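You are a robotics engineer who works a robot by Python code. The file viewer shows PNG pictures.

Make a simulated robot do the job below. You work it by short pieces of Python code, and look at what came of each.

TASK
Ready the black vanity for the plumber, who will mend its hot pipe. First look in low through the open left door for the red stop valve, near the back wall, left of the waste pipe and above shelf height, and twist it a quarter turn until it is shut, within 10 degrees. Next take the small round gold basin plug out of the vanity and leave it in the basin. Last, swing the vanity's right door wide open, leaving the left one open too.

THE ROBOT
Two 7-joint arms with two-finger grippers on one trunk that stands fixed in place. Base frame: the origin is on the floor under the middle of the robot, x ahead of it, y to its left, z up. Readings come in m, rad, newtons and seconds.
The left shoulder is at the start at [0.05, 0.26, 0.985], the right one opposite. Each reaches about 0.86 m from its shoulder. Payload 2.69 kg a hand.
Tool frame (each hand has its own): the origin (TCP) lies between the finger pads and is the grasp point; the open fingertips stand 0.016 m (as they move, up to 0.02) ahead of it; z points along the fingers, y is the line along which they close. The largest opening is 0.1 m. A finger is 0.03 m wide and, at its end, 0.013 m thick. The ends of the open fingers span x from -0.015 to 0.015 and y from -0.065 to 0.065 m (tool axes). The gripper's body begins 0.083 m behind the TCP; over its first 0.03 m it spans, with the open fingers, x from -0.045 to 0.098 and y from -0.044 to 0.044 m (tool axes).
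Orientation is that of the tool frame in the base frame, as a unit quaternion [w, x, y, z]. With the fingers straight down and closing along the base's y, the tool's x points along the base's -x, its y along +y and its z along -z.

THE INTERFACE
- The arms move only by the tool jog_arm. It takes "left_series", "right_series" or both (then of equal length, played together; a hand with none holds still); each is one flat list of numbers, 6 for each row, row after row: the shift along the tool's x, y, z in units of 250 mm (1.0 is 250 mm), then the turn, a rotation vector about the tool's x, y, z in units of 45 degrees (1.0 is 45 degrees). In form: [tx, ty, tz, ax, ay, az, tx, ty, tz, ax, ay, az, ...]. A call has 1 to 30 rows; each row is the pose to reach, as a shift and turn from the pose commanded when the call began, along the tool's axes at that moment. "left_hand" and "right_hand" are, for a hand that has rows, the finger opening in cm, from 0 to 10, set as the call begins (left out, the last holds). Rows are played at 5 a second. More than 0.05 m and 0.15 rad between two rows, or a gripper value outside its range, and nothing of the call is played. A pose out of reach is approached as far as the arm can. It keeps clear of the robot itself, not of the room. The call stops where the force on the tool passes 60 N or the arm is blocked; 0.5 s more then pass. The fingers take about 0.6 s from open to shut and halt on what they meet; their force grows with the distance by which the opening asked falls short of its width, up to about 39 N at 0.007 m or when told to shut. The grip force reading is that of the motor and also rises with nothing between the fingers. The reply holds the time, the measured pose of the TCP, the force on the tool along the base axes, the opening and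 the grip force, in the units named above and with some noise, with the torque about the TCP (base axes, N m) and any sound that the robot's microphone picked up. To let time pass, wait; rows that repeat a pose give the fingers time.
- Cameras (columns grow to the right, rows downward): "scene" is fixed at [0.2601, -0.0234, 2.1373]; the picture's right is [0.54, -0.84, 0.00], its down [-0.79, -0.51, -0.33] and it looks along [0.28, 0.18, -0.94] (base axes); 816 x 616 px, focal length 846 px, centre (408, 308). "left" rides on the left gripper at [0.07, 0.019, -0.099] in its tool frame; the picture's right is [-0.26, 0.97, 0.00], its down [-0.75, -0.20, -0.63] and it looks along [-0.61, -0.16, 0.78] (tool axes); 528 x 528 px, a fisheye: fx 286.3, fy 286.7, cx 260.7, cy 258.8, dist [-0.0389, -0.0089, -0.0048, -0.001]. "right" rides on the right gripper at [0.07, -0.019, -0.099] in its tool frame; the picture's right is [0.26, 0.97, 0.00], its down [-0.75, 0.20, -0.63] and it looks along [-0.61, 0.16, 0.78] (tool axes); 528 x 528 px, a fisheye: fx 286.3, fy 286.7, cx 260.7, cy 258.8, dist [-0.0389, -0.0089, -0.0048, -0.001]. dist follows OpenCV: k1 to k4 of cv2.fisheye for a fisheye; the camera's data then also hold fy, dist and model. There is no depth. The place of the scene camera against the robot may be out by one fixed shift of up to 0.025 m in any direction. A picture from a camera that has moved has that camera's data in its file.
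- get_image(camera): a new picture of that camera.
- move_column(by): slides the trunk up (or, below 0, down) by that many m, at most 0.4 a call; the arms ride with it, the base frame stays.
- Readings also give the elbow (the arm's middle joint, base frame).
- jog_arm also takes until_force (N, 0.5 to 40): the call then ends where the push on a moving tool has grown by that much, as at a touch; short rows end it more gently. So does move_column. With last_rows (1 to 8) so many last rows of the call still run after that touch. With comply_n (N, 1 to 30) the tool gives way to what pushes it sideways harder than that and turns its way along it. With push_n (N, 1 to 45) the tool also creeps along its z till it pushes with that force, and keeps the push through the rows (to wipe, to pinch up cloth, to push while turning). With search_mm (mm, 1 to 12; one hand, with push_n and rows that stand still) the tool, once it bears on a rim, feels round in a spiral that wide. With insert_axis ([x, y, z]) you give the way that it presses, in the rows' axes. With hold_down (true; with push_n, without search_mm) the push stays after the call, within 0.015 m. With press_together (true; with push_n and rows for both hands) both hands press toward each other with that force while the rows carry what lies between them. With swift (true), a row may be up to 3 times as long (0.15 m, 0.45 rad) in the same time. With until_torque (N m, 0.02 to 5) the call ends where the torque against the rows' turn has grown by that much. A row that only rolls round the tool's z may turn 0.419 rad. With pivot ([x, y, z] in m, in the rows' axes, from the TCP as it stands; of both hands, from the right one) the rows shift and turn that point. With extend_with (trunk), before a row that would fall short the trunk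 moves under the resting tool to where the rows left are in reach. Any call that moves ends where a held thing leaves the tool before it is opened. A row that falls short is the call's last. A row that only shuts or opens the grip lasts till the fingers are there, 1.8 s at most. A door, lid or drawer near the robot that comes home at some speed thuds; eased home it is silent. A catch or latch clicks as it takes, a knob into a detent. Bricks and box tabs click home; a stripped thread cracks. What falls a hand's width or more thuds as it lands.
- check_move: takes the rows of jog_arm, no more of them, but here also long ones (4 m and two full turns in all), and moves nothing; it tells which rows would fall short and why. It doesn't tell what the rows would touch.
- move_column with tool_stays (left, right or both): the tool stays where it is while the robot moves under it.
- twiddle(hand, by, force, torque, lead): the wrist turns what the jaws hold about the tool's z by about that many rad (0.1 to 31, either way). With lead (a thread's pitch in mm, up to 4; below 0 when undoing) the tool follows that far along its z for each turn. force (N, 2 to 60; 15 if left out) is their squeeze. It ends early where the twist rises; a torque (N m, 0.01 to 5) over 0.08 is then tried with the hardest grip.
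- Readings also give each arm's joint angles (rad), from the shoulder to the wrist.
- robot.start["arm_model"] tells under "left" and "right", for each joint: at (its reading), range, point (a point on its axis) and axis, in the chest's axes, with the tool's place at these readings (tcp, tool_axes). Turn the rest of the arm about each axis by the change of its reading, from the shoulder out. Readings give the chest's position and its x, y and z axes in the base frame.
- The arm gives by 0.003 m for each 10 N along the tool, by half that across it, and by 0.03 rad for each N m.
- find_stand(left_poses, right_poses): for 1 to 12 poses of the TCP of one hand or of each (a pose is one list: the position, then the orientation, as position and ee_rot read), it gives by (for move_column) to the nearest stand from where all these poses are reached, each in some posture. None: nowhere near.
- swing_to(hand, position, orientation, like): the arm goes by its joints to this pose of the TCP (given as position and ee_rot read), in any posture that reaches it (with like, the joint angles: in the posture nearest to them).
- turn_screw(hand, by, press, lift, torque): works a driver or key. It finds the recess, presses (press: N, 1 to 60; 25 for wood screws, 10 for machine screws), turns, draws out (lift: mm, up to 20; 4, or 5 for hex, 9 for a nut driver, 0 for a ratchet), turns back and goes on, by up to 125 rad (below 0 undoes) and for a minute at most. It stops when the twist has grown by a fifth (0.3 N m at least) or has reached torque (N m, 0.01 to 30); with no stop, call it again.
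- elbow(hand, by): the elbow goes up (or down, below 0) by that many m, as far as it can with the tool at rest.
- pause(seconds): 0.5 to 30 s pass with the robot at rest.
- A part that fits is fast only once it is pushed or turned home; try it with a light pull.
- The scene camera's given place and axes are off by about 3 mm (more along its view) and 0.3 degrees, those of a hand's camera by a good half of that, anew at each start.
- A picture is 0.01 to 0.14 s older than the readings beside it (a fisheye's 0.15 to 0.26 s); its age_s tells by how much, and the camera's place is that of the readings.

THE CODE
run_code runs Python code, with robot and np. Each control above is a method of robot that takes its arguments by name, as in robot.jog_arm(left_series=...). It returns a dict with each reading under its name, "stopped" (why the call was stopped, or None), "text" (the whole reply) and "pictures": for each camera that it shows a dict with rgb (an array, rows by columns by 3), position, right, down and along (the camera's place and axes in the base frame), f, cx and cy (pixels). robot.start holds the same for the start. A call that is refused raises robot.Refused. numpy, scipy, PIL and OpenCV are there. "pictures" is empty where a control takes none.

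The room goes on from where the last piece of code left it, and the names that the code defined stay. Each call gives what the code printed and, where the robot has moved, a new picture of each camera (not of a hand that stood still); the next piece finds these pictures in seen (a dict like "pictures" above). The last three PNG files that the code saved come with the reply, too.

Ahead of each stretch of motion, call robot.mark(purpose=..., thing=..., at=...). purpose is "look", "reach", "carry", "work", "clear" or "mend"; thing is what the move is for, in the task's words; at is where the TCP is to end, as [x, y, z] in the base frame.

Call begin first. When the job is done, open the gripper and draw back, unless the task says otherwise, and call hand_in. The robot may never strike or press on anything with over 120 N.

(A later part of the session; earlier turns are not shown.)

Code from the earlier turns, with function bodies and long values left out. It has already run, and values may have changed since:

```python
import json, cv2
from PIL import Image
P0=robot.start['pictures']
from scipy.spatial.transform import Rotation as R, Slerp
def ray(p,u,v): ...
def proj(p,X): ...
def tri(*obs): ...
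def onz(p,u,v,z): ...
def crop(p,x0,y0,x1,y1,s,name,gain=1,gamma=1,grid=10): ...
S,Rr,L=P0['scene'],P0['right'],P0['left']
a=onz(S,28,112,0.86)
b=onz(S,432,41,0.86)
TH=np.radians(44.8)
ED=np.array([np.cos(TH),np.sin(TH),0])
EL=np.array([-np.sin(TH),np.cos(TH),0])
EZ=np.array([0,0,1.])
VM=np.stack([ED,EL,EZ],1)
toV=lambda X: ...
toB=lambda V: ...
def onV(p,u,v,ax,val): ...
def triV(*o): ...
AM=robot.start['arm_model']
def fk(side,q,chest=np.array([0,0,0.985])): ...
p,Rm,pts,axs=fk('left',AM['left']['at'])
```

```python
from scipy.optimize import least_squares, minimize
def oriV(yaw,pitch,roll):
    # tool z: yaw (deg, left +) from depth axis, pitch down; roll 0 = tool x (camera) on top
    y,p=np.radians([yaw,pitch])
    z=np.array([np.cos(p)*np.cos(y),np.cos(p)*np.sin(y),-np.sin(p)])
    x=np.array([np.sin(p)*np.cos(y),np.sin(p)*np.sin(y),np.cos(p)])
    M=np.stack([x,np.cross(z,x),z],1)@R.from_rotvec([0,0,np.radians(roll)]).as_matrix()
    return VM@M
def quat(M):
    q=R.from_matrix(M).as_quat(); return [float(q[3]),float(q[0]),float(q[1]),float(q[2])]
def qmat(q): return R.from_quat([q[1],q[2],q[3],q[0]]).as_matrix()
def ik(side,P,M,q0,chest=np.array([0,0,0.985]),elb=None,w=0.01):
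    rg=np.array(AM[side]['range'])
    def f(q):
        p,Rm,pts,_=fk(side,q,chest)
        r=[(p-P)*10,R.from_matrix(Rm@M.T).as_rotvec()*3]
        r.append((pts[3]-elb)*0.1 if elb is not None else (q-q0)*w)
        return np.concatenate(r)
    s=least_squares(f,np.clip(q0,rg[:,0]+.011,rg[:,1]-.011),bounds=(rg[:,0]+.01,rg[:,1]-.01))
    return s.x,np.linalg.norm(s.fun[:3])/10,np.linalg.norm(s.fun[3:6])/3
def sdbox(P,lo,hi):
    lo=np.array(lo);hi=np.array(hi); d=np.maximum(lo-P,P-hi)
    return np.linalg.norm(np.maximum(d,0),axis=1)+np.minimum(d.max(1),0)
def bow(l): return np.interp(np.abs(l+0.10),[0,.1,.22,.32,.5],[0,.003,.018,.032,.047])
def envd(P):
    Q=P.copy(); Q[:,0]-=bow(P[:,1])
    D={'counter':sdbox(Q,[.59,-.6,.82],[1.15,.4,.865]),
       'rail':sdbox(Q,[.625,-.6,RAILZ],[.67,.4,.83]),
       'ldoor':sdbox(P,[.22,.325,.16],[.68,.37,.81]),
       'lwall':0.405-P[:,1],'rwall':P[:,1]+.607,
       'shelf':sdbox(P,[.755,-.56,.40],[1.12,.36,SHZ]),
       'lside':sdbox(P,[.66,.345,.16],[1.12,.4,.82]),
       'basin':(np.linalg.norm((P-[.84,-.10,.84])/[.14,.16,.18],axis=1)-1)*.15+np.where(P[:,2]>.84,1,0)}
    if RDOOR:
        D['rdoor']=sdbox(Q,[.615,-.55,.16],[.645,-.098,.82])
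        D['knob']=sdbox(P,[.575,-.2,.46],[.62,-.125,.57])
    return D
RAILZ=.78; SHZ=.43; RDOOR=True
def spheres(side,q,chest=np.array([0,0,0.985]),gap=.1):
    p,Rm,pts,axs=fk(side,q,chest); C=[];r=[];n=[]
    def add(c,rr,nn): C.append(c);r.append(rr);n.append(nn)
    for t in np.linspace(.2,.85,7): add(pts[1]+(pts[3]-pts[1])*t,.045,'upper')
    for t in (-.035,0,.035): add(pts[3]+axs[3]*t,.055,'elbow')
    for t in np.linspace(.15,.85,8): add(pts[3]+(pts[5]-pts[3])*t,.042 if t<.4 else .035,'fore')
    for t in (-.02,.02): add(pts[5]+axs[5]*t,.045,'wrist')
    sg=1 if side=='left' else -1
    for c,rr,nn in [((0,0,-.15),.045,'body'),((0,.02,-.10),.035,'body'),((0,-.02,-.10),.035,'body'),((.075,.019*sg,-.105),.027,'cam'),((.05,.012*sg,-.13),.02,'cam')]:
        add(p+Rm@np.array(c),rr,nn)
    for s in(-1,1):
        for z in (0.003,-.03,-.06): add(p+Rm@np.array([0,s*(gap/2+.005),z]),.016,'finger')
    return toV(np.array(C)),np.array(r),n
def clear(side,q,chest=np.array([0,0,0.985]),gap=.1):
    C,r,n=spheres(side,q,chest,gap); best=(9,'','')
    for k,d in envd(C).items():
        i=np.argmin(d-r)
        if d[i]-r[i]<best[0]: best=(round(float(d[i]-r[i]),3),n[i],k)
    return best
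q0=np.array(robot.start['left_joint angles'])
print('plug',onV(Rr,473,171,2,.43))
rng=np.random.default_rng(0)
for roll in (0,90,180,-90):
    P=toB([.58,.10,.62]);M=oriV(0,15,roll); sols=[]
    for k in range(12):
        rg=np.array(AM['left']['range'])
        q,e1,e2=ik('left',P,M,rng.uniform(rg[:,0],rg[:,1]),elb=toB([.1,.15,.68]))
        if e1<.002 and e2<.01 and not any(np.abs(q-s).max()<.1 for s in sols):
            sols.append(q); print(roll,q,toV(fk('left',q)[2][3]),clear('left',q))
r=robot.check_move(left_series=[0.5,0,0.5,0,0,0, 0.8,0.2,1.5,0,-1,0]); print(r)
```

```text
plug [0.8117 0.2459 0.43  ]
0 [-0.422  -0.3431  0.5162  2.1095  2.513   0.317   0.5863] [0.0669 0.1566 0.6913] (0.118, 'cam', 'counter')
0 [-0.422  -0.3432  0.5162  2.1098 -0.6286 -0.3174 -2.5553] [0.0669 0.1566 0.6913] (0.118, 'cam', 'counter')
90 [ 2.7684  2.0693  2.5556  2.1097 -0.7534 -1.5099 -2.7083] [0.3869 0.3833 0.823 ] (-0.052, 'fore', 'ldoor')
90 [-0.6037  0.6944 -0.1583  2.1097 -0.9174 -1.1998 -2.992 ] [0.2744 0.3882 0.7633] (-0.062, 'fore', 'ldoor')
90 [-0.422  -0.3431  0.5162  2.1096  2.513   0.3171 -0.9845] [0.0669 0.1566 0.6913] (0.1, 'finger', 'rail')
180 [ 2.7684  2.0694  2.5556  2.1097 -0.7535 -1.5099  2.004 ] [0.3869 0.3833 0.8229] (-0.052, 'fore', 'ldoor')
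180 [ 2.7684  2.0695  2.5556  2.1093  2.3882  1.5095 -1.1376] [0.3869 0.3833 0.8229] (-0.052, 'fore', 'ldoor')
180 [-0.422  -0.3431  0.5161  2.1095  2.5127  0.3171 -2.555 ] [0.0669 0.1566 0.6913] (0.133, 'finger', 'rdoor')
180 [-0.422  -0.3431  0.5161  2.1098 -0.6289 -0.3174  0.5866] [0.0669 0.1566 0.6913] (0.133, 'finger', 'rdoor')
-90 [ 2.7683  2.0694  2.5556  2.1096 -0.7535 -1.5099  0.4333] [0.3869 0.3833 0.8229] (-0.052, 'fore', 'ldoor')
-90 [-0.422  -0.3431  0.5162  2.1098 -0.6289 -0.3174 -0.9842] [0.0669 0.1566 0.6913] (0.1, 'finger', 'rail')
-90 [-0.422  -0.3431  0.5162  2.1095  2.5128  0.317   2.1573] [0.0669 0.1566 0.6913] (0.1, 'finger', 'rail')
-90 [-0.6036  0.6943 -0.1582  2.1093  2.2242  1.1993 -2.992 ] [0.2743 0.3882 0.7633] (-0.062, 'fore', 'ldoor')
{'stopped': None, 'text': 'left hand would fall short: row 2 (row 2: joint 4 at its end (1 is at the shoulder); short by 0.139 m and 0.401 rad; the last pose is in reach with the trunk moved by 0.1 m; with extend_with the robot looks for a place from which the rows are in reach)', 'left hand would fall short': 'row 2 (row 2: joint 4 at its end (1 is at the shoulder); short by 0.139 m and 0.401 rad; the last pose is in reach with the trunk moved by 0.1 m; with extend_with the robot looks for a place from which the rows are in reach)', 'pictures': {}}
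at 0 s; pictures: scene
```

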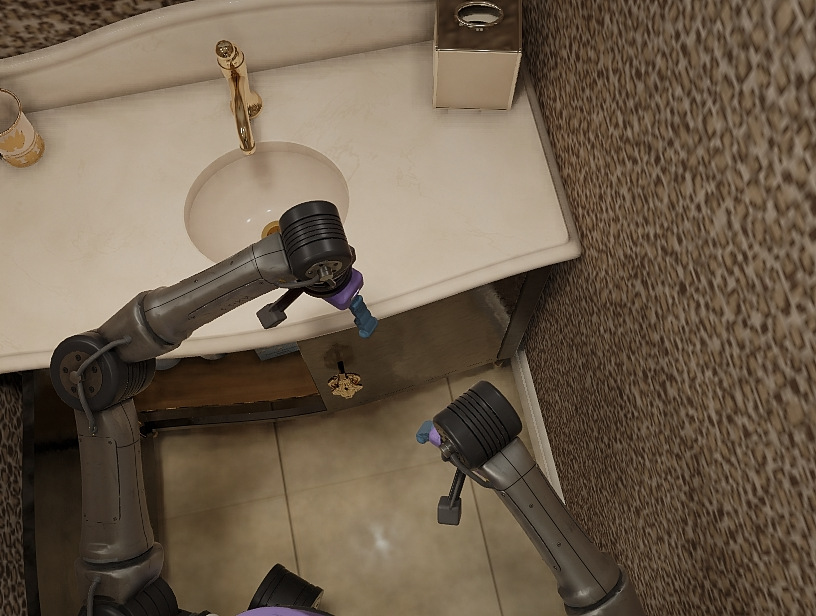

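```python
qR0=np.array(robot.start['right_joint angles'])
def armgap(ql,qr,chest=np.array([0,0,0.985])):
    C,r,n=spheres('left',ql,chest);C2,r2,n2=spheres('right',qr,chest)
    return round(float((np.linalg.norm(C[:,None]-C2[None],axis=2)-r[:,None]-r2[None]).min()),3)
def showpath(qa,qb,n=11,side='left',chest=np.array([0,0,0.985])):
    pa=fk(side,qa,chest)[0];pb=fk(side,qb,chest)[0];u=(pb-pa)/np.linalg.norm(pb-pa)
    for t in np.linspace(0,1,n):
        q=qa+(qb-qa)*t; p,Rm,pts,_=fk(side,q,chest)
        print(f'{t:.2f}','tcp',toV(p).round(2),'z',toV(Rm[:,2]).round(2),'elb',toV(pts[3]).round(2),'off',round(np.linalg.norm(np.cross(p-pa,u)),2),clear(side,q,chest),armgap(q,qR0,chest))
qa=np.array([-0.422,-0.3431,0.5161,2.1098,-0.6289,-0.3174,0.5866])
showpath(q0,qa)
for qq in ([-0.5,0,0.3,2.11,-0.6,-0.5,0.4],[-0.55,0.3,0.1,2.11,-0.6,-0.8,0.4]):
    q,e1,e2=ik('left',toB([.58,.10,.62]),oriV(0,15,180),np.array(qq)); print(q,e1,e2); showpath(q0,q)
```

```text
0.00 tcp [ 0.55 -0.18  1.08] z [-0.  0. -1.] elb [0.51 0.1  1.14] off 0.0 (0.195, 'finger', 'counter') 0.13
0.10 tcp [ 0.47 -0.28  1.01] z [-0.23 -0.16 -0.96] elb [0.52 0.05 1.08] off 0.14 (0.146, 'elbow', 'counter') 0.061
0.20 tcp [ 0.37 -0.34  0.98] z [-0.55 -0.28 -0.79] elb [0.52 0.01 1.01] off 0.26 (0.086, 'elbow', 'counter') -0.014
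0.30 tcp [ 0.28 -0.36  0.99] z [-0.81 -0.36 -0.46] elb [ 0.5  -0.01  0.94] off 0.33 (0.055, 'elbow', 'counter') -0.023
0.40 tcp [ 0.25 -0.37  1.04] z [-0.9  -0.43 -0.01] elb [ 0.47 -0.02  0.86] off 0.35 (0.046, 'elbow', 'counter') -0.018
0.50 tcp [ 0.29 -0.37  1.07] z [-0.74 -0.51  0.43] elb [ 0.43 -0.01  0.79] off 0.3 (0.086, 'elbow', 'counter') -0.011
0.60 tcp [ 0.38 -0.35  1.07] z [-0.35 -0.6   0.72] elb [0.37 0.01 0.72] off 0.22 (0.11, 'wrist', 'counter') -0.01
0.70 tcp [ 0.5  -0.3   1.01] z [ 0.17 -0.63  0.76] elb [0.3  0.04 0.68] off 0.15 (0.052, 'cam', 'counter') 0.11
0.80 tcp [ 0.59 -0.21  0.89] z [ 0.64 -0.56  0.53] elb [0.22 0.08 0.66] off 0.13 (0.005, 'cam', 'counter') 0.264
0.90 tcp [ 0.62 -0.08  0.74] z [ 0.93 -0.34  0.14] elb [0.14 0.12 0.66] off 0.1 (-0.009, 'finger', 'rdoor') 0.389
1.00 tcp [0.58 0.1  0.62] z [ 0.97 -0.   -0.26] elb [0.07 0.16 0.69] off 0.0 (0.133, 'finger', 'rdoor') 0.417
[-0.4251 -0.3379  0.5115  2.1098 -0.6405 -0.3211  0.6023] 2.2353435786169457e-06 1.323007351796594e-05
0.00 tcp [ 0.55 -0.18  1.08] z [-0.  0. -1.] elb [0.51 0.1  1.14] off 0.0 (0.195, 'finger', 'counter') 0.13
0.10 tcp [ 0.47 -0.28  1.01] z [-0.23 -0.16 -0.96] elb [0.52 0.05 1.08] off 0.14 (0.146, 'elbow', 'counter') 0.062
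0.20 tcp [ 0.37 -0.34  0.98] z [-0.54 -0.28 -0.79] elb [0.52 0.01 1.01] off 0.26 (0.085, 'elbow', 'counter') -0.014
0.30 tcp [ 0.29 -0.36  0.99] z [-0.81 -0.36 -0.46] elb [ 0.5  -0.01  0.94] off 0.33 (0.055, 'elbow', 'counter') -0.023
0.40 tcp [ 0.26 -0.37  1.03] z [-0.9  -0.44 -0.01] elb [ 0.47 -0.02  0.86] off 0.35 (0.045, 'elbow', 'counter') -0.018
0.50 tcp [ 0.29 -0.37  1.07] z [-0.74 -0.52  0.43] elb [ 0.43 -0.01  0.78] off 0.3 (0.086, 'elbow', 'counter') -0.01
0.60 tcp [ 0.38 -0.35  1.07] z [-0.35 -0.6   0.72] elb [0.37 0.01 0.72] off 0.22 (0.109, 'wrist', 'counter') -0.01
0.70 tcp [ 0.5  -0.3   1.01] z [ 0.16 -0.64  0.75] elb [0.3  0.04 0.68] off 0.15 (0.051, 'cam', 'counter') 0.11
0.80 tcp [ 0.59 -0.22  0.88] z [ 0.64 -0.57  0.52] elb [0.22 0.08 0.66] off 0.13 (0.007, 'cam', 'counter') 0.264
0.90 tcp [ 0.62 -0.08  0.74] z [ 0.93 -0.35  0.13] elb [0.14 0.12 0.66] off 0.1 (-0.008, 'finger', 'rdoor') 0.389
1.00 tcp [0.58 0.1  0.62] z [ 0.97 -0.   -0.26] elb [0.07 0.16 0.69] off 0.0 (0.133, 'finger', 'rdoor') 0.418
[-0.4768 -0.2406  0.4311  2.1099 -0.8058 -0.3959  0.8427] 5.365115065769022e-06 2.9946418557181767e-05
0.00 tcp [ 0.55 -0.18  1.08] z [-0.  0. -1.] elb [0.51 0.1  1.14] off 0.0 (0.195, 'finger', 'counter') 0.13
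0.10 tcp [ 0.48 -0.28  1.01] z [-0.22 -0.16 -0.96] elb [0.52 0.05 1.08] off 0.14 (0.139, 'finger', 'counter') 0.071
0.20 tcp [ 0.38 -0.34  0.97] z [-0.51 -0.3  -0.8 ] elb [0.52 0.02 1.01] off 0.25 (0.081, 'elbow', 'counter') -0.011
0.30 tcp [ 0.3  -0.37  0.97] z [-0.77 -0.41 -0.49] elb [ 0.51 -0.    0.93] off 0.33 (0.049, 'elbow', 'counter') -0.014
0.40 tcp [ 0.27 -0.38  1.  ] z [-0.86 -0.51 -0.07] elb [ 0.48 -0.01  0.85] off 0.35 (0.041, 'elbow', 'counter') -0.008
0.50 tcp [ 0.3  -0.38  1.03] z [-0.71 -0.61  0.35] elb [0.43 0.   0.78] off 0.32 (0.083, 'elbow', 'counter') 0.002
0.60 tcp [ 0.38 -0.37  1.03] z [-0.34 -0.7   0.62] elb [0.37 0.03 0.72] off 0.25 (0.102, 'wrist', 'counter') 0.019
0.70 tcp [ 0.49 -0.32  0.97] z [ 0.16 -0.73  0.66] elb [0.3  0.06 0.68] off 0.19 (0.033, 'cam', 'counter') 0.119
0.80 tcp [ 0.58 -0.23  0.86] z [ 0.62 -0.64  0.45] elb [0.23 0.11 0.66] off 0.16 (-0.003, 'finger', 'counter') 0.276
0.90 tcp [ 0.61 -0.08  0.72] z [ 0.92 -0.39  0.09] elb [0.15 0.15 0.66] off 0.11 (0.002, 'finger', 'rdoor') 0.394
1.00 tcp [0.58 0.1  0.62] z [ 0.97 -0.   -0.26] elb [0.08 0.19 0.69] off 0.0 (0.112, 'elbow', 'ldoor') 0.423
at 0 s; pictures: none, as the robot has not moved
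```

```python
CH=np.array([0,0,0.985])
def rot(a,t):
    K=np.array([[0,-a[2],a[1]],[a[2],0,-a[0]],[-a[1],a[0],0]]); return np.eye(3)+np.sin(t)*K+(1-np.cos(t))*K@K
_A={s:(np.array(AM[s]['point']),np.array(AM[s]['axis'])/np.linalg.norm(AM[s]['axis'],axis=1)[:,None],np.array(AM[s]['at']),np.array(AM[s]['tcp']),np.array(AM[s]['tool_axes']).T) for s in AM}
def fk(side,q,chest=CH):
    P,A,at,tcp,TA=_A[side]; Rm=np.eye(3); t=np.zeros(3); pts=[];axs=[]
    for i in range(7):
        pts.append(Rm@P[i]+t+chest); axs.append(Rm@A[i]); Ri=rot(A[i],q[i]-at[i])
        t=t+Rm@(P[i]-Ri@P[i]); Rm=Rm@Ri
    return Rm@tcp+t+chest, Rm@TA, np.array(pts), np.array(axs)
CR,rR,_=spheres('right',qR0)
def allclear(q,chest=CH):
    C,r,n=spheres('left',q,chest)
    d=np.min(np.stack(list(envd(C).values())),0)-r
    d2=(np.linalg.norm(C[:,None]-(CR+chest-CH)[None],axis=2)-r[:,None]-rR[None]).min(1)
    B=toB(C); d3=sdbox(B,[-.2,-.16,0],[.14,.16,1.3])-r
    return np.minimum(np.minimum(d,d2),d3+.03)
def segcost(qa,qb,chest=CH,n=9,m=.075):
    res=[];ps=[];Ms=[]
    for t in np.linspace(0,1,n):
        q=qa+(qb-qa)*t; res.append(np.maximum(0,m-allclear(q,chest))*20); f=fk('left',q,chest); ps.append(f[0]);Ms.append(f[1])
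    ps=np.array(ps)
    res.append(np.diff(ps,axis=0).ravel()*4); res.append((qb-qa)*.15); res.append(np.diff(np.array(Ms),axis=0).ravel()*.3)
    return np.concatenate(res)
rgL=np.array(AM['left']['range'])
Pl=toB([.60,.10,.62]);Ml=oriV(0,25,180)
def f(x):
    v,e=x[:7],x[7:]; p,Rm,_,_=fk('left',e)
    return np.concatenate([segcost(q0,v),segcost(v,e),(p-Pl)*30,R.from_matrix(Rm@Ml.T).as_rotvec()*3])
import time;t0=time.time()
lo=np.tile(rgL[:,0]+.12,2);hi=np.tile(rgL[:,1]-.12,2)
for v0 in ([.5,.2,-.9,1.3,-.9,.6,-.9],[.2,.3,-.5,1.9,-1,.8,-.5]):
    s=least_squares(f,np.clip(np.r_[v0,-0.4768,-0.2406,0.4311,2.1099,-0.8058,-0.3959,0.8427],lo+.01,hi-.01),bounds=(lo,hi),max_nfev=40)
    print(s.cost,s.x,time.time()-t0); showpath(q0,s.x[:7],7); showpath(s.x[:7],s.x[7:],7)
```

```text
3.810342791024375 [ 1.0807  0.1212 -1.4358  1.0458 -0.009   1.8871 -1.9252 -0.5946  0.0064
  0.2989  2.1411 -0.8158 -0.5463  1.0622] 5.488969087600708
0.00 tcp [ 0.55 -0.18  1.08] z [-0.  0. -1.] elb [0.51 0.1  1.14] off 0.0 (0.195, 'finger', 'counter') 0.13
0.17 tcp [ 0.5  -0.22  1.01] z [-0.29  0.1  -0.95] elb [0.51 0.06 1.1 ] off 0.03 (0.128, 'finger', 'counter') 0.083
0.33 tcp [ 0.44 -0.25  0.95] z [-0.55  0.21 -0.81] elb [0.52 0.02 1.05] off 0.04 (0.117, 'elbow', 'counter') 0.07
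0.50 tcp [ 0.38 -0.26  0.91] z [-0.76  0.31 -0.56] elb [ 0.51 -0.    1.  ] off 0.04 (0.075, 'elbow', 'counter') 0.069
0.67 tcp [ 0.32 -0.27  0.88] z [-0.89  0.38 -0.25] elb [ 0.5  -0.03  0.94] off 0.03 (0.055, 'elbow', 'counter') 0.082
0.83 tcp [ 0.28 -0.27  0.87] z [-0.91  0.4   0.11] elb [ 0.47 -0.04  0.89] off 0.01 (0.066, 'elbow', 'counter') 0.117
1.00 tcp [ 0.25 -0.28  0.86] z [-0.81  0.35  0.46] elb [ 0.44 -0.04  0.83] off 0.0 (0.082, 'elbow', 'counter') 0.165
0.00 tcp [ 0.25 -0.28  0.86] z [-0.81  0.35  0.46] elb [ 0.44 -0.04  0.83] off 0.0 (0.082, 'elbow', 'counter') 0.165
0.17 tcp [ 0.2  -0.32  0.87] z [-0.78  0.04  0.62] elb [ 0.4  -0.01  0.76] off 0.02 (0.114, 'elbow', 'counter') 0.175
0.33 tcp [ 0.23 -0.36  0.88] z [-0.6  -0.36  0.72] elb [0.35 0.03 0.71] off 0.04 (0.181, 'elbow', 'counter') 0.142
0.50 tcp [ 0.32 -0.37  0.84] z [-0.2  -0.73  0.65] elb [0.29 0.09 0.67] off 0.12 (0.16, 'upper', 'ldoor') 0.169
0.67 tcp [ 0.45 -0.31  0.76] z [ 0.32 -0.87  0.37] elb [0.23 0.15 0.65] off 0.18 (0.101, 'finger', 'counter') 0.284
0.83 tcp [ 0.55 -0.14  0.66] z [ 0.77 -0.64 -0.03] elb [0.17 0.21 0.67] off 0.15 (0.011, 'finger', 'rdoor') 0.411
1.00 tcp [0.58 0.1  0.62] z [ 0.96 -0.06 -0.29] elb [0.1  0.27 0.7 ] off 0.0 (0.045, 'elbow', 'ldoor') 0.435
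5.176244124537675 [ 0.1301  0.1166 -0.5702  1.7402 -0.8968  1.2303 -1.4517 -0.5796 -0.0331
  0.3804  2.1492 -0.5665 -0.4727  0.8151] 9.516649007797241
0.00 tcp [ 0.55 -0.18  1.08] z [-0.  0. -1.] elb [0.51 0.1  1.14] off 0.0 (0.195, 'finger', 'counter') 0.13
0.17 tcp [ 0.48 -0.25  0.96] z [-0.26  0.02 -0.97] elb [0.52 0.05 1.06] off 0.07 (0.096, 'finger', 'counter') 0.079
0.33 tcp [ 0.39 -0.28  0.87] z [-0.56  0.05 -0.83] elb [0.52 0.02 0.96] off 0.09 (0.046, 'elbow', 'counter') 0.068
0.50 tcp [ 0.29 -0.29  0.82] z [-0.83  0.05 -0.56] elb [0.49 0.01 0.86] off 0.07 (0.034, 'elbow', 'counter') 0.093
0.67 tcp [ 0.22 -0.28  0.81] z [-0.98 -0.02 -0.19] elb [0.44 0.03 0.77] off 0.03 (0.078, 'elbow', 'counter') 0.155
0.83 tcp [ 0.18 -0.27  0.82] z [-0.97 -0.16  0.2 ] elb [0.37 0.07 0.7 ] off 0.01 (0.17, 'upper', 'ldoor') 0.192
1.00 tcp [ 0.19 -0.26  0.81] z [-0.77 -0.38  0.51] elb [0.28 0.13 0.66] off 0.0 (0.135, 'elbow', 'ldoor') 0.226
0.00 tcp [ 0.19 -0.26  0.81] z [-0.77 -0.38  0.51] elb [0.28 0.13 0.66] off 0.0 (0.135, 'elbow', 'ldoor') 0.226
0.17 tcp [ 0.27 -0.28  0.83] z [-0.45 -0.67  0.6 ] elb [0.25 0.15 0.66] off 0.08 (0.108, 'elbow', 'ldoor') 0.213
0.33 tcp [ 0.37 -0.27  0.81] z [-0.04 -0.83  0.56] elb [0.22 0.17 0.66] off 0.14 (0.08, 'elbow', 'ldoor') 0.19
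0.50 tcp [ 0.46 -0.22  0.77] z [ 0.36 -0.84  0.4 ] elb [0.19 0.2  0.66] off 0.16 (0.052, 'elbow', 'ldoor') 0.263
0.67 tcp [ 0.54 -0.14  0.71] z [ 0.69 -0.7   0.17] elb [0.16 0.22 0.67] off 0.15 (0.032, 'finger', 'rdoor') 0.389
0.83 tcp [ 0.58 -0.02  0.66] z [ 0.89 -0.44 -0.09] elb [0.13 0.24 0.68] off 0.09 (0.036, 'elbow', 'ldoor') 0.429
1.00 tcp [0.58 0.11 0.62] z [ 0.94 -0.11 -0.31] elb [0.1  0.26 0.7 ] off 0.0 (0.056, 'elbow', 'lwall') 0.433
at 0 s; pictures: none, as the robot has not moved
```

```python
def segcost(qa,qb,chest=CH,n=9,m=.06,wo=1.2):
    res=[];ps=[];Ms=[]
    for t in np.linspace(0,1,n):
        q=qa+(qb-qa)*t; res.append(np.maximum(0,m-allclear(q,chest))*30); f=fk('left',q,chest); ps.append(f[0]);Ms.append(f[1])
    ps=np.array(ps)
    res.append(np.diff(ps,axis=0).ravel()*4); res.append((qb-qa)*.1); res.append(np.diff(np.array(Ms),axis=0).ravel()*wo)
    return np.concatenate(res)
Pl=toB([.66,.10,.60]);Ml=oriV(5,20,180)
def mk(nv):
    def f(x):
        Q=[q0]+list(x.reshape(-1,7)); p,Rm,_,_=fk('left',Q[-1])
        return np.concatenate([segcost(a,b) for a,b in zip(Q,Q[1:])]+[(p-Pl)*30,R.from_matrix(Rm@Ml.T).as_rotvec()*5])
    return f
e0=[-.25,-.1,.5,1.8,-.7,-.4,.7]
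out=[]
for V in ([[.8,.1,-1.0,.9,-.9,.3,-1.0]],[[.5,.1,-.6,1.3,-1.5,1,-1.0]],[[1.1,.2,-1.4,1.0,-1,.6,-1.5],[.2,.1,-.4,1.4,-.8,-.4,0]]):
    nv=len(V);lo=np.tile(rgL[:,0]+.12,nv+1);hi=np.tile(rgL[:,1]-.12,nv+1)
    s=least_squares(mk(nv),np.r_[np.ravel(V),e0],bounds=(lo,hi),max_nfev=40)
    Q=[q0]+list(s.x.reshape(-1,7)); out.append(Q)
    print('cost',s.cost,s.x.reshape(-1,7))
    for a,b in zip(Q,Q[1:]): showpath(a,b,6)
```

```text
cost 7.254892317874128 [[-0.0751  0.0904 -0.4587  1.8499 -0.5418  1.8863 -0.6535]
 [-0.4131 -0.042   0.496   1.942  -0.5798 -0.3002  0.7917]]
0.00 tcp [ 0.55 -0.18  1.08] z [-0.  0. -1.] elb [0.51 0.1  1.14] off 0.0 (0.195, 'finger', 'counter') 0.13
0.20 tcp [ 0.45 -0.23  0.93] z [-0.38  0.19 -0.91] elb [0.53 0.04 1.03] off 0.1 (0.093, 'elbow', 'counter') 0.071
0.40 tcp [ 0.33 -0.22  0.85] z [-0.7   0.36 -0.61] elb [0.51 0.02 0.9 ] off 0.13 (0.038, 'elbow', 'counter') 0.074
0.60 tcp [ 0.24 -0.18  0.83] z [-0.88  0.46 -0.16] elb [0.45 0.04 0.77] off 0.1 (0.073, 'elbow', 'counter') 0.135
0.80 tcp [ 0.2  -0.13  0.83] z [-0.85  0.42  0.33] elb [0.35 0.09 0.69] off 0.05 (0.161, 'upper', 'ldoor') 0.187
1.00 tcp [ 0.2  -0.08  0.84] z [-0.64  0.25  0.73] elb [0.23 0.17 0.66] off 0.0 (0.09, 'elbow', 'ldoor') 0.255
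0.00 tcp [ 0.2  -0.08  0.84] z [-0.64  0.25  0.73] elb [0.23 0.17 0.66] off 0.0 (0.09, 'elbow', 'ldoor') 0.255
0.20 tcp [ 0.27 -0.15  0.85] z [-0.47 -0.26  0.84] elb [0.21 0.18 0.66] off 0.1 (0.073, 'elbow', 'ldoor') 0.225
0.40 tcp [ 0.39 -0.18  0.83] z [-0.06 -0.65  0.76] elb [0.19 0.19 0.66] off 0.18 (0.056, 'elbow', 'ldoor') 0.22
0.60 tcp [ 0.51 -0.15  0.76] z [ 0.44 -0.75  0.5 ] elb [0.17 0.2  0.66] off 0.2 (0.037, 'finger', 'counter') 0.333
0.80 tcp [ 0.61 -0.04  0.68] z [ 0.83 -0.54  0.13] elb [0.15 0.22 0.67] off 0.14 (0.019, 'finger', 'rdoor') 0.423
1.00 tcp [0.64 0.12 0.6 ] z [ 0.97 -0.1  -0.23] elb [0.13 0.23 0.68] off 0.0 (0.045, 'elbow', 'ldoor') 0.426
cost 7.252877800437759 [[-0.0757  0.0907 -0.4591  1.8444 -0.5131  1.8871 -0.7217]
 [-0.4128 -0.0421  0.496   1.9413 -0.5829 -0.2995  0.7942]]
0.00 tcp [ 0.55 -0.18  1.08] z [-0.  0. -1.] elb [0.51 0.1  1.14] off 0.0 (0.195, 'finger', 'counter') 0.13
0.20 tcp [ 0.45 -0.23  0.93] z [-0.38  0.19 -0.9 ] elb [0.53 0.04 1.03] off 0.1 (0.093, 'elbow', 'counter') 0.071
0.40 tcp [ 0.33 -0.22  0.85] z [-0.71  0.37 -0.6 ] elb [0.51 0.02 0.9 ] off 0.13 (0.038, 'elbow', 'counter') 0.074
0.60 tcp [ 0.24 -0.18  0.83] z [-0.88  0.46 -0.14] elb [0.45 0.04 0.77] off 0.1 (0.074, 'elbow', 'counter') 0.136
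0.80 tcp [ 0.2  -0.13  0.84] z [-0.84  0.42  0.35] elb [0.35 0.09 0.69] off 0.05 (0.161, 'upper', 'ldoor') 0.189
1.00 tcp [ 0.2  -0.08  0.84] z [-0.62  0.26  0.74] elb [0.23 0.17 0.66] off 0.0 (0.09, 'elbow', 'ldoor') 0.259
0.00 tcp [ 0.2  -0.08  0.84] z [-0.62  0.26  0.74] elb [0.23 0.17 0.66] off 0.0 (0.09, 'elbow', 'ldoor') 0.259
0.20 tcp [ 0.27 -0.15  0.86] z [-0.45 -0.26  0.85] elb [0.21 0.18 0.66] off 0.1 (0.073, 'elbow', 'ldoor') 0.227
0.40 tcp [ 0.39 -0.18  0.83] z [-0.05 -0.64  0.77] elb [0.19 0.19 0.66] off 0.18 (0.056, 'elbow', 'ldoor') 0.221
0.60 tcp [ 0.51 -0.15  0.76] z [ 0.44 -0.75  0.5 ] elb [0.17 0.2  0.66] off 0.2 (0.037, 'finger', 'counter') 0.334
0.80 tcp [ 0.61 -0.04  0.68] z [ 0.83 -0.54  0.12] elb [0.15 0.22 0.67] off 0.14 (0.019, 'finger', 'rdoor') 0.423
1.00 tcp [0.64 0.12 0.6 ] z [ 0.97 -0.1  -0.23] elb [0.13 0.23 0.68] off 0.0 (0.045, 'elbow', 'ldoor') 0.426
cost 3.6756516773948342 [[ 1.0631  0.1607 -0.7651  1.2349 -1.9213  0.9498 -1.1899]
 [-0.1151  0.1799 -0.5776  1.6017 -2.1922 -1.599  -0.1637]
 [-0.1938 -0.0039  0.3904  1.887  -0.7418 -0.7788  0.831 ]]
0.00 tcp [ 0.55 -0.18  1.08] z [-0.  0. -1.] elb [0.51 0.1  1.14] off 0.0 (0.195, 'finger', 'counter') 0.13
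0.20 tcp [ 0.54 -0.27  1.02] z [-0.02 -0.17 -0.99] elb [0.52 0.05 1.09] off 0.02 (0.131, 'finger', 'counter') 0.107
0.40 tcp [ 0.51 -0.35  0.97] z [-0.09 -0.36 -0.93] elb [0.52 0.02 1.04] off 0.02 (0.093, 'finger', 'counter') 0.059
0.60 tcp [ 0.48 -0.42  0.92] z [-0.18 -0.54 -0.82] elb [ 0.51 -0.01  0.97] off 0.01 (0.064, 'elbow', 'counter') 0.073
0.80 tcp [ 0.45 -0.47  0.89] z [-0.26 -0.71 -0.65] elb [ 0.49 -0.03  0.9 ] off 0.01 (0.056, 'elbow', 'counter') 0.085
1.00 tcp [ 0.44 -0.5   0.85] z [-0.26 -0.85 -0.46] elb [ 0.45 -0.03  0.84] off 0.0 (0.058, 'finger', 'rwall') 0.117
0.00 tcp [ 0.44 -0.5   0.85] z [-0.26 -0.85 -0.46] elb [ 0.45 -0.03  0.84] off 0.0 (0.058, 'finger', 'rwall') 0.117
0.20 tcp [ 0.46 -0.51  0.83] z [-0.09 -0.99 -0.09] elb [0.43 0.   0.77] off 0.03 (0.068, 'wrist', 'counter') 0.179
0.40 tcp [ 0.48 -0.47  0.81] z [ 0.19 -0.95  0.24] elb [0.39 0.04 0.72] off 0.05 (0.072, 'finger', 'counter') 0.204
0.60 tcp [ 0.51 -0.37  0.79] z [ 0.49 -0.73  0.47] elb [0.34 0.09 0.68] off 0.06 (0.058, 'finger', 'counter') 0.239
0.80 tcp [ 0.5  -0.24  0.75] z [ 0.71 -0.36  0.6 ] elb [0.29 0.14 0.66] off 0.05 (0.061, 'finger', 'rdoor') 0.28
1.00 tcp [ 0.46 -0.09  0.72] z [0.76 0.08 0.65] elb [0.24 0.2  0.66] off 0.0 (0.065, 'elbow', 'ldoor') 0.327
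0.00 tcp [ 0.46 -0.09  0.72] z [0.76 0.08 0.65] elb [0.24 0.2  0.66] off 0.0 (0.065, 'elbow', 'ldoor') 0.327
0.20 tcp [ 0.54 -0.06  0.69] z [0.9  0.19 0.39] elb [0.23 0.19 0.66] off 0.03 (0.061, 'finger', 'rdoor') 0.388
0.40 tcp [ 0.59 -0.02  0.65] z [0.96 0.28 0.11] elb [0.22 0.19 0.66] off 0.03 (0.059, 'finger', 'rdoor') 0.408
0.60 tcp [0.63 0.02 0.62] z [ 0.95  0.29 -0.14] elb [0.21 0.19 0.66] off 0.03 (0.056, 'elbow', 'ldoor') 0.416
0.80 tcp [0.65 0.06 0.6 ] z [ 0.92  0.25 -0.31] elb [0.2  0.19 0.66] off 0.02 (0.054, 'elbow', 'ldoor') 0.416
1.00 tcp [0.67 0.09 0.6 ] z [ 0.91  0.16 -0.38] elb [0.19 0.19 0.66] off 0.0 (0.053, 'elbow', 'ldoor') 0.416
at 0 s; pictures: none, as the robot has not moved
```

```python
def segcost(qa,qb,chest=CH,n=11,m=.065,wo=.8):
    res=[];ps=[];Ms=[]
    for t in np.linspace(0,1,n):
        q=qa+(qb-qa)*t; res.append(np.maximum(0,m-allclear(q,chest))*40); f=fk('left',q,chest); ps.append(f[0]);Ms.append(f[1])
    ps=np.array(ps);u=ps[-1]-ps[0];u/=np.linalg.norm(u)
    res.append(np.maximum(0,np.linalg.norm(np.cross(ps-ps[0],u),axis=1)-.13)*30)
    res.append(np.maximum(0,min(ps[0,2],ps[-1,2])-.03-ps[:,2])*30)
    res.append(np.diff(ps,axis=0).ravel()*4); res.append((qb-qa)*.1); res.append(np.diff(np.array(Ms),axis=0).ravel()*wo)
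    return np.concatenate(res)
Pl=toB([.58,.06,.58]);Ml=oriV(8,22,180)
def mk(nv):
    def f(x):
        Q=[q0]+list(x.reshape(-1,7)); p,Rm,_,_=fk('left',Q[-1])
        return np.concatenate([segcost(a,b) for a,b in zip(Q,Q[1:])]+[(p-Pl)*12,R.from_matrix(Rm@Ml.T).as_rotvec()*3])
    return f
out=[]
for V in ([[1.06,.16,-.77,1.23,-1.92,.95,-1.19]],[[.7,.1,-.6,1.2,-1.5,-.6,-.6]],[[.6,.1,-.8,.7,-1.5,-1.2,-.2]],[[.8,.1,-.5,1.6,-1.8,-1,-.6]]):
    nv=len(V);lo=np.tile(rgL[:,0]+.12,nv+1);hi=np.tile(rgL[:,1]-.12,nv+1)
    s=least_squares(mk(nv),np.r_[np.ravel(V),-.45,0,.2,2,-.9,-.9,.8],bounds=(lo,hi),max_nfev=40)
    Q=[q0]+list(s.x.reshape(-1,7)); out.append(Q)
    print('cost',s.cost,s.x.reshape(-1,7))
    for a,b in zip(Q,Q[1:]): showpath(a,b,6)
```

```text
cost 3.850672375137432 [[ 1.5959  0.2464 -1.6557  0.9229 -0.467   0.9305 -0.3713]
 [-0.3094  0.0512 -0.24    2.03   -1.134  -1.373   1.2617]]
0.00 tcp [ 0.55 -0.18  1.08] z [-0.  0. -1.] elb [0.51 0.1  1.14] off 0.0 (0.195, 'finger', 'counter') 0.13
0.20 tcp [ 0.52 -0.25  1.03] z [-0.19 -0.13 -0.97] elb [0.51 0.07 1.12] off 0.0 (0.144, 'finger', 'counter') 0.104
0.40 tcp [ 0.49 -0.32  0.99] z [-0.38 -0.26 -0.89] elb [0.51 0.04 1.09] off 0.0 (0.142, 'finger', 'counter') 0.06
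0.60 tcp [ 0.46 -0.38  0.96] z [-0.53 -0.39 -0.75] elb [0.51 0.01 1.06] off 0.01 (0.125, 'elbow', 'counter') 0.083
0.80 tcp [ 0.44 -0.44  0.92] z [-0.61 -0.52 -0.59] elb [ 0.5  -0.01  1.03] off 0.01 (0.098, 'elbow', 'counter') 0.13
1.00 tcp [ 0.42 -0.49  0.89] z [-0.62 -0.65 -0.44] elb [ 0.49 -0.04  0.99] off 0.0 (0.064, 'wrist', 'counter') 0.145
0.00 tcp [ 0.42 -0.49  0.89] z [-0.62 -0.65 -0.44] elb [ 0.49 -0.04  0.99] off 0.0 (0.064, 'wrist', 'counter') 0.145
0.20 tcp [ 0.34 -0.52  0.83] z [-0.54 -0.83 -0.14] elb [ 0.47 -0.03  0.87] off 0.11 (0.061, 'elbow', 'counter') 0.173
0.40 tcp [ 0.34 -0.52  0.81] z [-0.19 -0.98  0.1 ] elb [0.42 0.   0.77] off 0.12 (0.069, 'finger', 'rwall') 0.209
0.60 tcp [ 0.42 -0.45  0.77] z [ 0.38 -0.92  0.09] elb [0.35 0.06 0.7 ] off 0.08 (0.123, 'finger', 'rwall') 0.245
0.80 tcp [ 0.51 -0.27  0.68] z [ 0.85 -0.49 -0.18] elb [0.26 0.13 0.66] off 0.08 (0.061, 'finger', 'rdoor') 0.295
1.00 tcp [ 0.52 -0.01  0.61] z [ 0.88  0.24 -0.4 ] elb [0.17 0.22 0.66] off 0.0 (0.039, 'elbow', 'ldoor') 0.367
cost 4.9892139970544145 [[ 1.3469  0.2002 -1.7291  1.41   -1.2683 -1.6247 -0.2719]
 [-0.5648  0.0173  0.0381  2.1751 -1.0455 -0.9755  1.2375]]
0.00 tcp [ 0.55 -0.18  1.08] z [-0.  0. -1.] elb [0.51 0.1  1.14] off 0.0 (0.195, 'finger', 'counter') 0.13
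0.20 tcp [ 0.53 -0.35  1.02] z [-0.04 -0.52 -0.85] elb [0.51 0.06 1.11] off 0.07 (0.118, 'finger', 'counter') 0.075
0.40 tcp [ 0.49 -0.48  1.01] z [-0.12 -0.89 -0.44] elb [0.52 0.03 1.06] off 0.09 (0.088, 'finger', 'rwall') 0.077
0.60 tcp [ 0.45 -0.52  1.02] z [-0.14 -0.98  0.12] elb [ 0.51 -0.    1.01] off 0.09 (0.064, 'finger', 'rwall') 0.068
0.80 tcp [ 0.43 -0.49  1.04] z [ 0.03 -0.78  0.63] elb [ 0.5  -0.03  0.96] off 0.07 (0.058, 'elbow', 'counter') 0.072
1.00 tcp [ 0.43 -0.4   1.01] z [ 0.36 -0.34  0.87] elb [ 0.48 -0.04  0.91] off 0.0 (0.063, 'elbow', 'counter') 0.086
0.00 tcp [ 0.43 -0.4   1.01] z [ 0.36 -0.34  0.87] elb [ 0.48 -0.04  0.91] off 0.0 (0.063, 'elbow', 'counter') 0.086
0.20 tcp [ 0.43 -0.39  0.93] z [ 0.68 -0.44  0.59] elb [ 0.44 -0.02  0.8 ] off 0.06 (0.083, 'elbow', 'counter') 0.119
0.40 tcp [ 0.46 -0.35  0.85] z [ 0.86 -0.44  0.24] elb [0.37 0.03 0.72] off 0.09 (0.131, 'finger', 'counter') 0.173
0.60 tcp [ 0.5  -0.27  0.76] z [ 0.94 -0.33 -0.07] elb [0.29 0.1  0.66] off 0.11 (0.066, 'finger', 'counter') 0.242
0.80 tcp [ 0.53 -0.12  0.66] z [ 0.95 -0.12 -0.29] elb [0.2  0.19 0.66] off 0.09 (0.06, 'finger', 'rdoor') 0.325
1.00 tcp [0.53 0.07 0.61] z [ 0.92  0.13 -0.37] elb [0.11 0.27 0.7 ] off 0.0 (0.037, 'elbow', 'ldoor') 0.431
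cost 3.3822698383264815 [[ 1.0958  0.1395 -1.5752  1.4901 -1.3694 -1.6994 -0.585 ]
 [-0.211   0.0767 -0.2387  2.0118 -1.0826 -1.5082  1.1507]]
0.00 tcp [ 0.55 -0.18  1.08] z [-0.  0. -1.] elb [0.51 0.1  1.14] off 0.0 (0.195, 'finger', 'counter') 0.13
0.20 tcp [ 0.52 -0.36  1.  ] z [-0.07 -0.52 -0.85] elb [0.52 0.05 1.09] off 0.09 (0.106, 'finger', 'counter') 0.07
0.40 tcp [ 0.46 -0.49  0.97] z [-0.2  -0.88 -0.43] elb [0.52 0.01 1.03] off 0.13 (0.079, 'finger', 'rwall') 0.062
0.60 tcp [ 0.4  -0.53  0.99] z [-0.2  -0.97  0.16] elb [ 0.51 -0.02  0.97] off 0.13 (0.057, 'elbow', 'counter') 0.078
0.80 tcp [ 0.38 -0.48  1.  ] z [ 0.07 -0.75  0.66] elb [ 0.48 -0.03  0.9 ] off 0.1 (0.061, 'elbow', 'counter') 0.068
1.00 tcp [ 0.39 -0.37  0.95] z [ 0.54 -0.3   0.79] elb [ 0.44 -0.04  0.83] off 0.0 (0.08, 'elbow', 'counter') 0.088
0.00 tcp [ 0.39 -0.37  0.95] z [ 0.54 -0.3   0.79] elb [ 0.44 -0.04  0.83] off 0.0 (0.08, 'elbow', 'counter') 0.088
0.20 tcp [ 0.43 -0.35  0.9 ] z [ 0.8  -0.28  0.53] elb [ 0.41 -0.01  0.77] off 0.03 (0.107, 'elbow', 'counter') 0.118
0.40 tcp [ 0.47 -0.31  0.84] z [ 0.95 -0.21  0.23] elb [0.37 0.03 0.71] off 0.05 (0.121, 'finger', 'counter') 0.175
0.60 tcp [ 0.51 -0.24  0.76] z [ 1.   -0.07 -0.06] elb [0.31 0.08 0.68] off 0.07 (0.066, 'finger', 'counter') 0.232
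0.80 tcp [ 0.53 -0.14  0.68] z [ 0.95  0.11 -0.29] elb [0.26 0.14 0.66] off 0.05 (0.067, 'finger', 'rdoor') 0.276
1.00 tcp [ 0.53 -0.01  0.62] z [ 0.85  0.32 -0.42] elb [0.2  0.2  0.66] off 0.0 (0.053, 'elbow', 'ldoor') 0.345
cost 4.799945165908751 [[ 1.3924  0.2104 -1.6925  1.156  -1.454  -1.7336  0.1238]
 [-0.4507  0.0271 -0.0932  2.1139 -1.1174 -1.0971  1.2761]]
0.00 tcp [ 0.55 -0.18  1.08] z [-0.  0. -1.] elb [0.51 0.1  1.14] off 0.0 (0.195, 'finger', 'counter') 0.13
0.20 tcp [ 0.56 -0.36  1.03] z [ 0.02 -0.56 -0.83] elb [0.51 0.06 1.11] off 0.07 (0.125, 'finger', 'counter') 0.089
0.40 tcp [ 0.55 -0.48  1.04] z [ 0.01 -0.93 -0.36] elb [0.51 0.03 1.07] off 0.09 (0.09, 'finger', 'rwall') 0.107
0.60 tcp [ 0.52 -0.52  1.08] z [ 0.   -0.97  0.24] elb [ 0.51 -0.    1.02] off 0.09 (0.058, 'finger', 'rwall') 0.1
0.80 tcp [ 0.5  -0.48  1.09] z [ 0.06 -0.65  0.76] elb [ 0.5  -0.02  0.97] off 0.07 (0.063, 'elbow', 'counter') 0.092
1.00 tcp [ 0.49 -0.37  1.05] z [ 0.2  -0.08  0.98] elb [ 0.48 -0.04  0.92] off 0.0 (0.06, 'elbow', 'counter') 0.083
0.00 tcp [ 0.49 -0.37  1.05] z [ 0.2  -0.08  0.98] elb [ 0.48 -0.04  0.92] off 0.0 (0.06, 'elbow', 'counter') 0.083
0.20 tcp [ 0.48 -0.37  0.95] z [ 0.63 -0.21  0.75] elb [ 0.45 -0.02  0.82] off 0.07 (0.075, 'elbow', 'counter') 0.12
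0.40 tcp [ 0.5  -0.34  0.85] z [ 0.88 -0.27  0.38] elb [0.39 0.02 0.73] off 0.11 (0.099, 'finger', 'counter') 0.193
0.60 tcp [ 0.52 -0.27  0.75] z [ 0.98 -0.21  0.02] elb [0.31 0.09 0.67] off 0.12 (0.062, 'finger', 'counter') 0.254
0.80 tcp [ 0.53 -0.14  0.67] z [ 0.97 -0.07 -0.24] elb [0.22 0.16 0.65] off 0.09 (0.058, 'finger', 'rdoor') 0.313
1.00 tcp [0.53 0.02 0.62] z [ 0.92  0.13 -0.36] elb [0.13 0.24 0.68] off 0.0 (0.029, 'elbow', 'ldoor') 0.399
at 0 s; pictures: none, as the robot has not moved
```

```python
qv=np.array([1.55,0.22,-1.62,0.95,-0.47,1.0,-0.4])
qe,e1,e2=ik('left',toB([.53,-.01,.58]),oriV(12,27,180),np.array([-0.25,-0.06,-0.05,1.95,-1.05,-1.2,1.1]),elb=toB([.15,.18,.66])); print(qe,e1,e2)
showpath(q0,qv,9);showpath(qv,qe,15)
```

```text
[-0.3264 -0.0693 -0.0966  1.9723 -1.1049 -1.1565  1.2413] 1.831363062108766e-06 3.7713271567720214e-06
0.00 tcp [ 0.55 -0.18  1.08] z [-0.  0. -1.] elb [0.51 0.1  1.14] off 0.0 (0.195, 'finger', 'counter') 0.13
0.12 tcp [ 0.53 -0.23  1.05] z [-0.12 -0.07 -0.99] elb [0.51 0.08 1.13] off 0.01 (0.158, 'finger', 'counter') 0.116
0.25 tcp [ 0.51 -0.27  1.02] z [-0.25 -0.14 -0.96] elb [0.51 0.06 1.11] off 0.01 (0.137, 'finger', 'counter') 0.086
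0.38 tcp [ 0.49 -0.31  0.99] z [-0.37 -0.21 -0.9 ] elb [0.51 0.04 1.09] off 0.01 (0.14, 'finger', 'counter') 0.056
0.50 tcp [ 0.46 -0.35  0.96] z [-0.49 -0.27 -0.83] elb [0.51 0.02 1.07] off 0.01 (0.133, 'elbow', 'counter') 0.054
0.62 tcp [ 0.44 -0.38  0.94] z [-0.58 -0.34 -0.74] elb [0.51 0.   1.05] off 0.0 (0.115, 'elbow', 'counter') 0.078
0.75 tcp [ 0.42 -0.42  0.92] z [-0.66 -0.41 -0.63] elb [ 0.5  -0.02  1.03] off 0.0 (0.098, 'elbow', 'counter') 0.116
0.88 tcp [ 0.4  -0.45  0.9 ] z [-0.7  -0.48 -0.53] elb [ 0.5  -0.03  1.  ] off 0.0 (0.084, 'elbow', 'counter') 0.133
1.00 tcp [ 0.38 -0.48  0.87] z [-0.71 -0.56 -0.42] elb [ 0.49 -0.04  0.98] off 0.0 (0.065, 'wrist', 'counter') 0.139
0.00 tcp [ 0.38 -0.48  0.87] z [-0.71 -0.56 -0.42] elb [ 0.49 -0.04  0.98] off 0.0 (0.065, 'wrist', 'counter') 0.139
0.07 tcp [ 0.34 -0.49  0.85] z [-0.72 -0.62 -0.31] elb [ 0.48 -0.05  0.94] off 0.04 (0.066, 'elbow', 'counter') 0.149
0.14 tcp [ 0.31 -0.51  0.84] z [-0.7  -0.69 -0.18] elb [ 0.47 -0.05  0.89] off 0.08 (0.07, 'elbow', 'counter') 0.16
0.21 tcp [ 0.29 -0.52  0.84] z [-0.64 -0.77 -0.06] elb [ 0.46 -0.04  0.85] off 0.1 (0.067, 'elbow', 'counter') 0.171
0.29 tcp [ 0.29 -0.52  0.84] z [-0.54 -0.84  0.05] elb [ 0.44 -0.03  0.82] off 0.1 (0.065, 'finger', 'rwall') 0.183
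0.36 tcp [ 0.29 -0.52  0.84] z [-0.39 -0.91  0.14] elb [ 0.42 -0.02  0.78] off 0.09 (0.064, 'finger', 'rwall') 0.194
0.43 tcp [ 0.32 -0.52  0.84] z [-0.21 -0.96  0.2 ] elb [ 0.39 -0.    0.75] off 0.08 (0.068, 'finger', 'rwall') 0.205
0.50 tcp [ 0.35 -0.5   0.83] z [-0.   -0.98  0.22] elb [0.37 0.01 0.72] off 0.06 (0.079, 'finger', 'rwall') 0.216
0.57 tcp [ 0.39 -0.47  0.8 ] z [ 0.22 -0.96  0.18] elb [0.34 0.04 0.7 ] off 0.06 (0.099, 'finger', 'rwall') 0.23
0.64 tcp [ 0.44 -0.43  0.77] z [ 0.44 -0.89  0.11] elb [0.31 0.06 0.68] off 0.07 (0.122, 'finger', 'counter') 0.247
0.71 tcp [ 0.48 -0.38  0.73] z [ 0.64 -0.77 -0.01] elb [0.28 0.08 0.67] off 0.09 (0.095, 'finger', 'rdoor') 0.268
0.79 tcp [ 0.52 -0.3   0.69] z [ 0.79 -0.59 -0.14] elb [0.24 0.11 0.66] off 0.09 (0.058, 'finger', 'rdoor') 0.293
0.86 tcp [ 0.54 -0.22  0.64] z [ 0.89 -0.36 -0.28] elb [0.21 0.14 0.65] off 0.08 (0.04, 'finger', 'rdoor') 0.323
0.93 tcp [ 0.54 -0.12  0.61] z [ 0.92 -0.1  -0.39] elb [0.17 0.17 0.66] off 0.05 (0.034, 'finger', 'knob') 0.355
1.00 tcp [ 0.53 -0.01  0.58] z [ 0.87  0.19 -0.45] elb [0.14 0.19 0.67] off 0.0 (0.054, 'finger', 'knob') 0.389
at 0 s; pictures: none, as the robot has not moved
```

```python
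qv=np.array([1.57,0.23,-1.63,0.94,-0.47,0.96,-0.38])
qe,e1,e2=ik('left',toB([.505,-.015,.59]),oriV(12,27,180),qe,elb=toB([.14,.17,.66])); print(qe,e1,e2)
print(min(clear('left',qv+(qe-qv)*t) for t in np.linspace(0,1,40)), min(armgap(q0+(qv-q0)*t,qR0) for t in np.linspace(0,1,40)))
LAST=dict(robot.start)
def rep(r,side='left'):
    global LAST
    if side+'_position' in r: LAST=r
    ch=np.array(r['chest position']); q=np.array(r[side+'_joint angles']); M=qmat(r[side+'_ee_rot'])
    print('t',r['time_s'],'stop',r['stopped'],'| tcp',toV(r[side+'_position']).round(4),'z',toV(M[:,2]).round(3),'x',toV(M[:,0]).round(3),'\n  elb',toV(r[side+'_elbow']).round(3),'q',q,'F',toV(r[side+'_wrist_force']).round(1),'T',toV(r[side+'_wrist_torque']).round(2),'gap',r[side+'_finger_gap'],r[side+'_grip_force'],'chest',ch[2],clear(side,q,ch,r[side+'_finger_gap']))
def swingq(q,side='left'):
    p,M,_,_=fk(side,q,np.array(LAST['chest position']))
    r=robot.swing_to(hand=side,position=p.tolist(),orientation=quat(M),like=[float(x) for x in q]); rep(r,side); return r
robot.mark(purpose='reach',thing='red stop valve',at=fk('left',qe)[0].tolist())
r=swingq(qv); print(r['text'])
```

```text
[-0.3691 -0.0999 -0.1493  2.0224 -1.1585 -1.1886  1.2436] 3.383087356702664e-06 7.078116203218929e-06
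(0.048, 'finger', 'knob') 0.054
t 2.9 stop None | tcp [ 0.3963 -0.4836  0.882 ] z [-0.671 -0.608 -0.424] x [ 0.352 -0.765  0.54 ] 
  elb [ 0.486 -0.042  0.983] q [ 1.566  0.229 -1.62   0.941 -0.485  0.962 -0.367] F [ 0.4 -1.   0.5] T [0.02 0.01 0.03] gap 0.1003 0.0 chest 0.985 (0.066, 'wrist', 'counter')
time_s: 2.9
left_position: [0.622, -0.0639, 0.882]
left_ee_rot: [0.514, 0.794, -0.286, 0.155]
left_wrist_force: [1.0, -0.4, 0.5]
left_wrist_torque: [0.01, 0.02, 0.03]
left_finger_gap: 0.1003
left_grip_force: 0.0
left_joint angles: [1.566, 0.229, -1.62, 0.941, -0.485, 0.962, -0.367]
left_elbow: [0.3745, 0.3131, 0.9831]
right_position: [0.4448, 0.0064, 1.0785]
right_ee_rot: [0.001, 0.001, 1.0, 0.0]
right_wrist_force: [0.2, 0.0, 0.2]
right_wrist_torque: [0.02, 0.02, 0.01]
right_finger_gap: 0.0999
right_grip_force: 0.2
right_joint angles: [2.077, 0.072, -1.342, 1.18, -1.169, 1.981, -1.888]
right_elbow: [0.336, -0.264, 1.1477]
trunk travel left (down, up): [-0.043, 0.28]
chest position: [0.0001, -0.0004, 0.985]
chest axes: [[1.0, 0.0, 0.0001], [0.0, 1.0, -0.0001], [-0.0001, 0.0001, 1.0]]
at 3 s; pictures: scene, left
```

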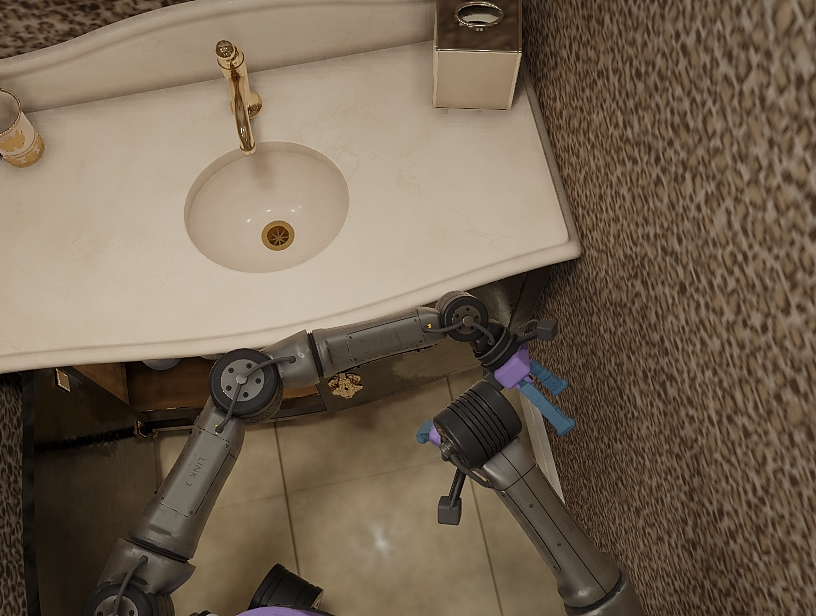

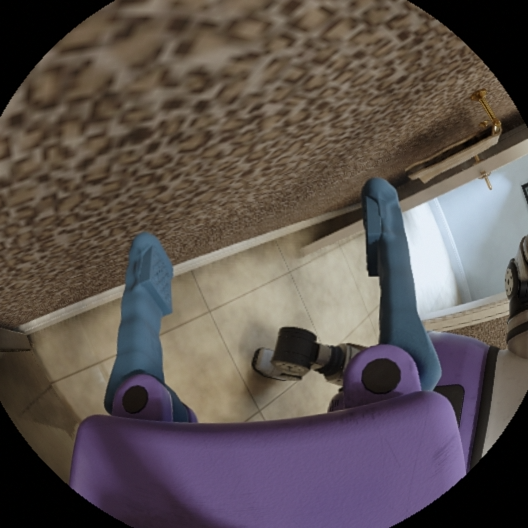

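```python
P1=dict(seen)
r=swingq(qe)
```

```text
Traceback (most recent call last):
  File "code12", line 3, in <module>
    r=swingq(qe)
  File "code11", line 13, in swingq
    r=robot.swing_to(hand=side,position=p.tolist(),orientation=quat(M),like=[float(x) for x in q]); rep(r,side); return r
Refused: it found no way there; nothing moved
at 3 s; pictures: scene
```

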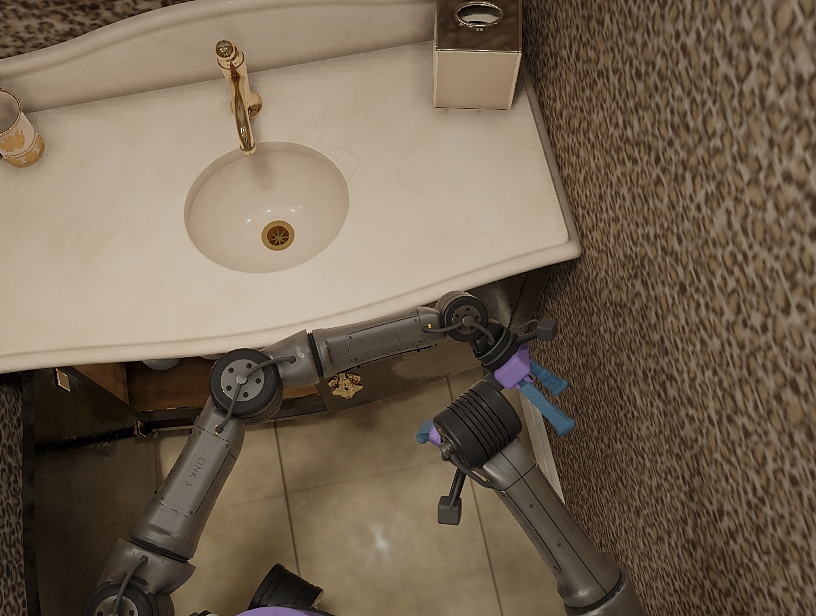

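```python
print('left knee',tri((S,285,590),(Rr,350,18)), triV((S,285,590),(Rr,350,18)))
print('right knee',tri((L,97,38),(P1['left'],295,350)),triV((L,97,38),(P1['left'],295,350)))
crop(P1['left'],230,220,528,480,4,'a.png',gain=1.3,gamma=.7)
crop(Rr,200,0,420,70,5,'b.png',gain=1.3,gamma=.7)
crop(P1['scene'],0,330,240,470,5,'c.png',gain=2.5,gamma=.7)
print(toB([.135,.175,.665]))
```

```text
left knee (array([0.1419, 0.1819, 0.3804]), [0.0108, 0.0108]) (array([0.2289, 0.0291, 0.3804]), [0.0108, 0.0108])
right knee (array([ 0.1129, -0.1803,  0.2998]), [0.0015, 0.0015]) (array([-0.047 , -0.2075,  0.2998]), [0.0015, 0.0015])
[-0.0275  0.2193  0.665 ]
at 3 s; pictures: a.png, b.png, c.png
```

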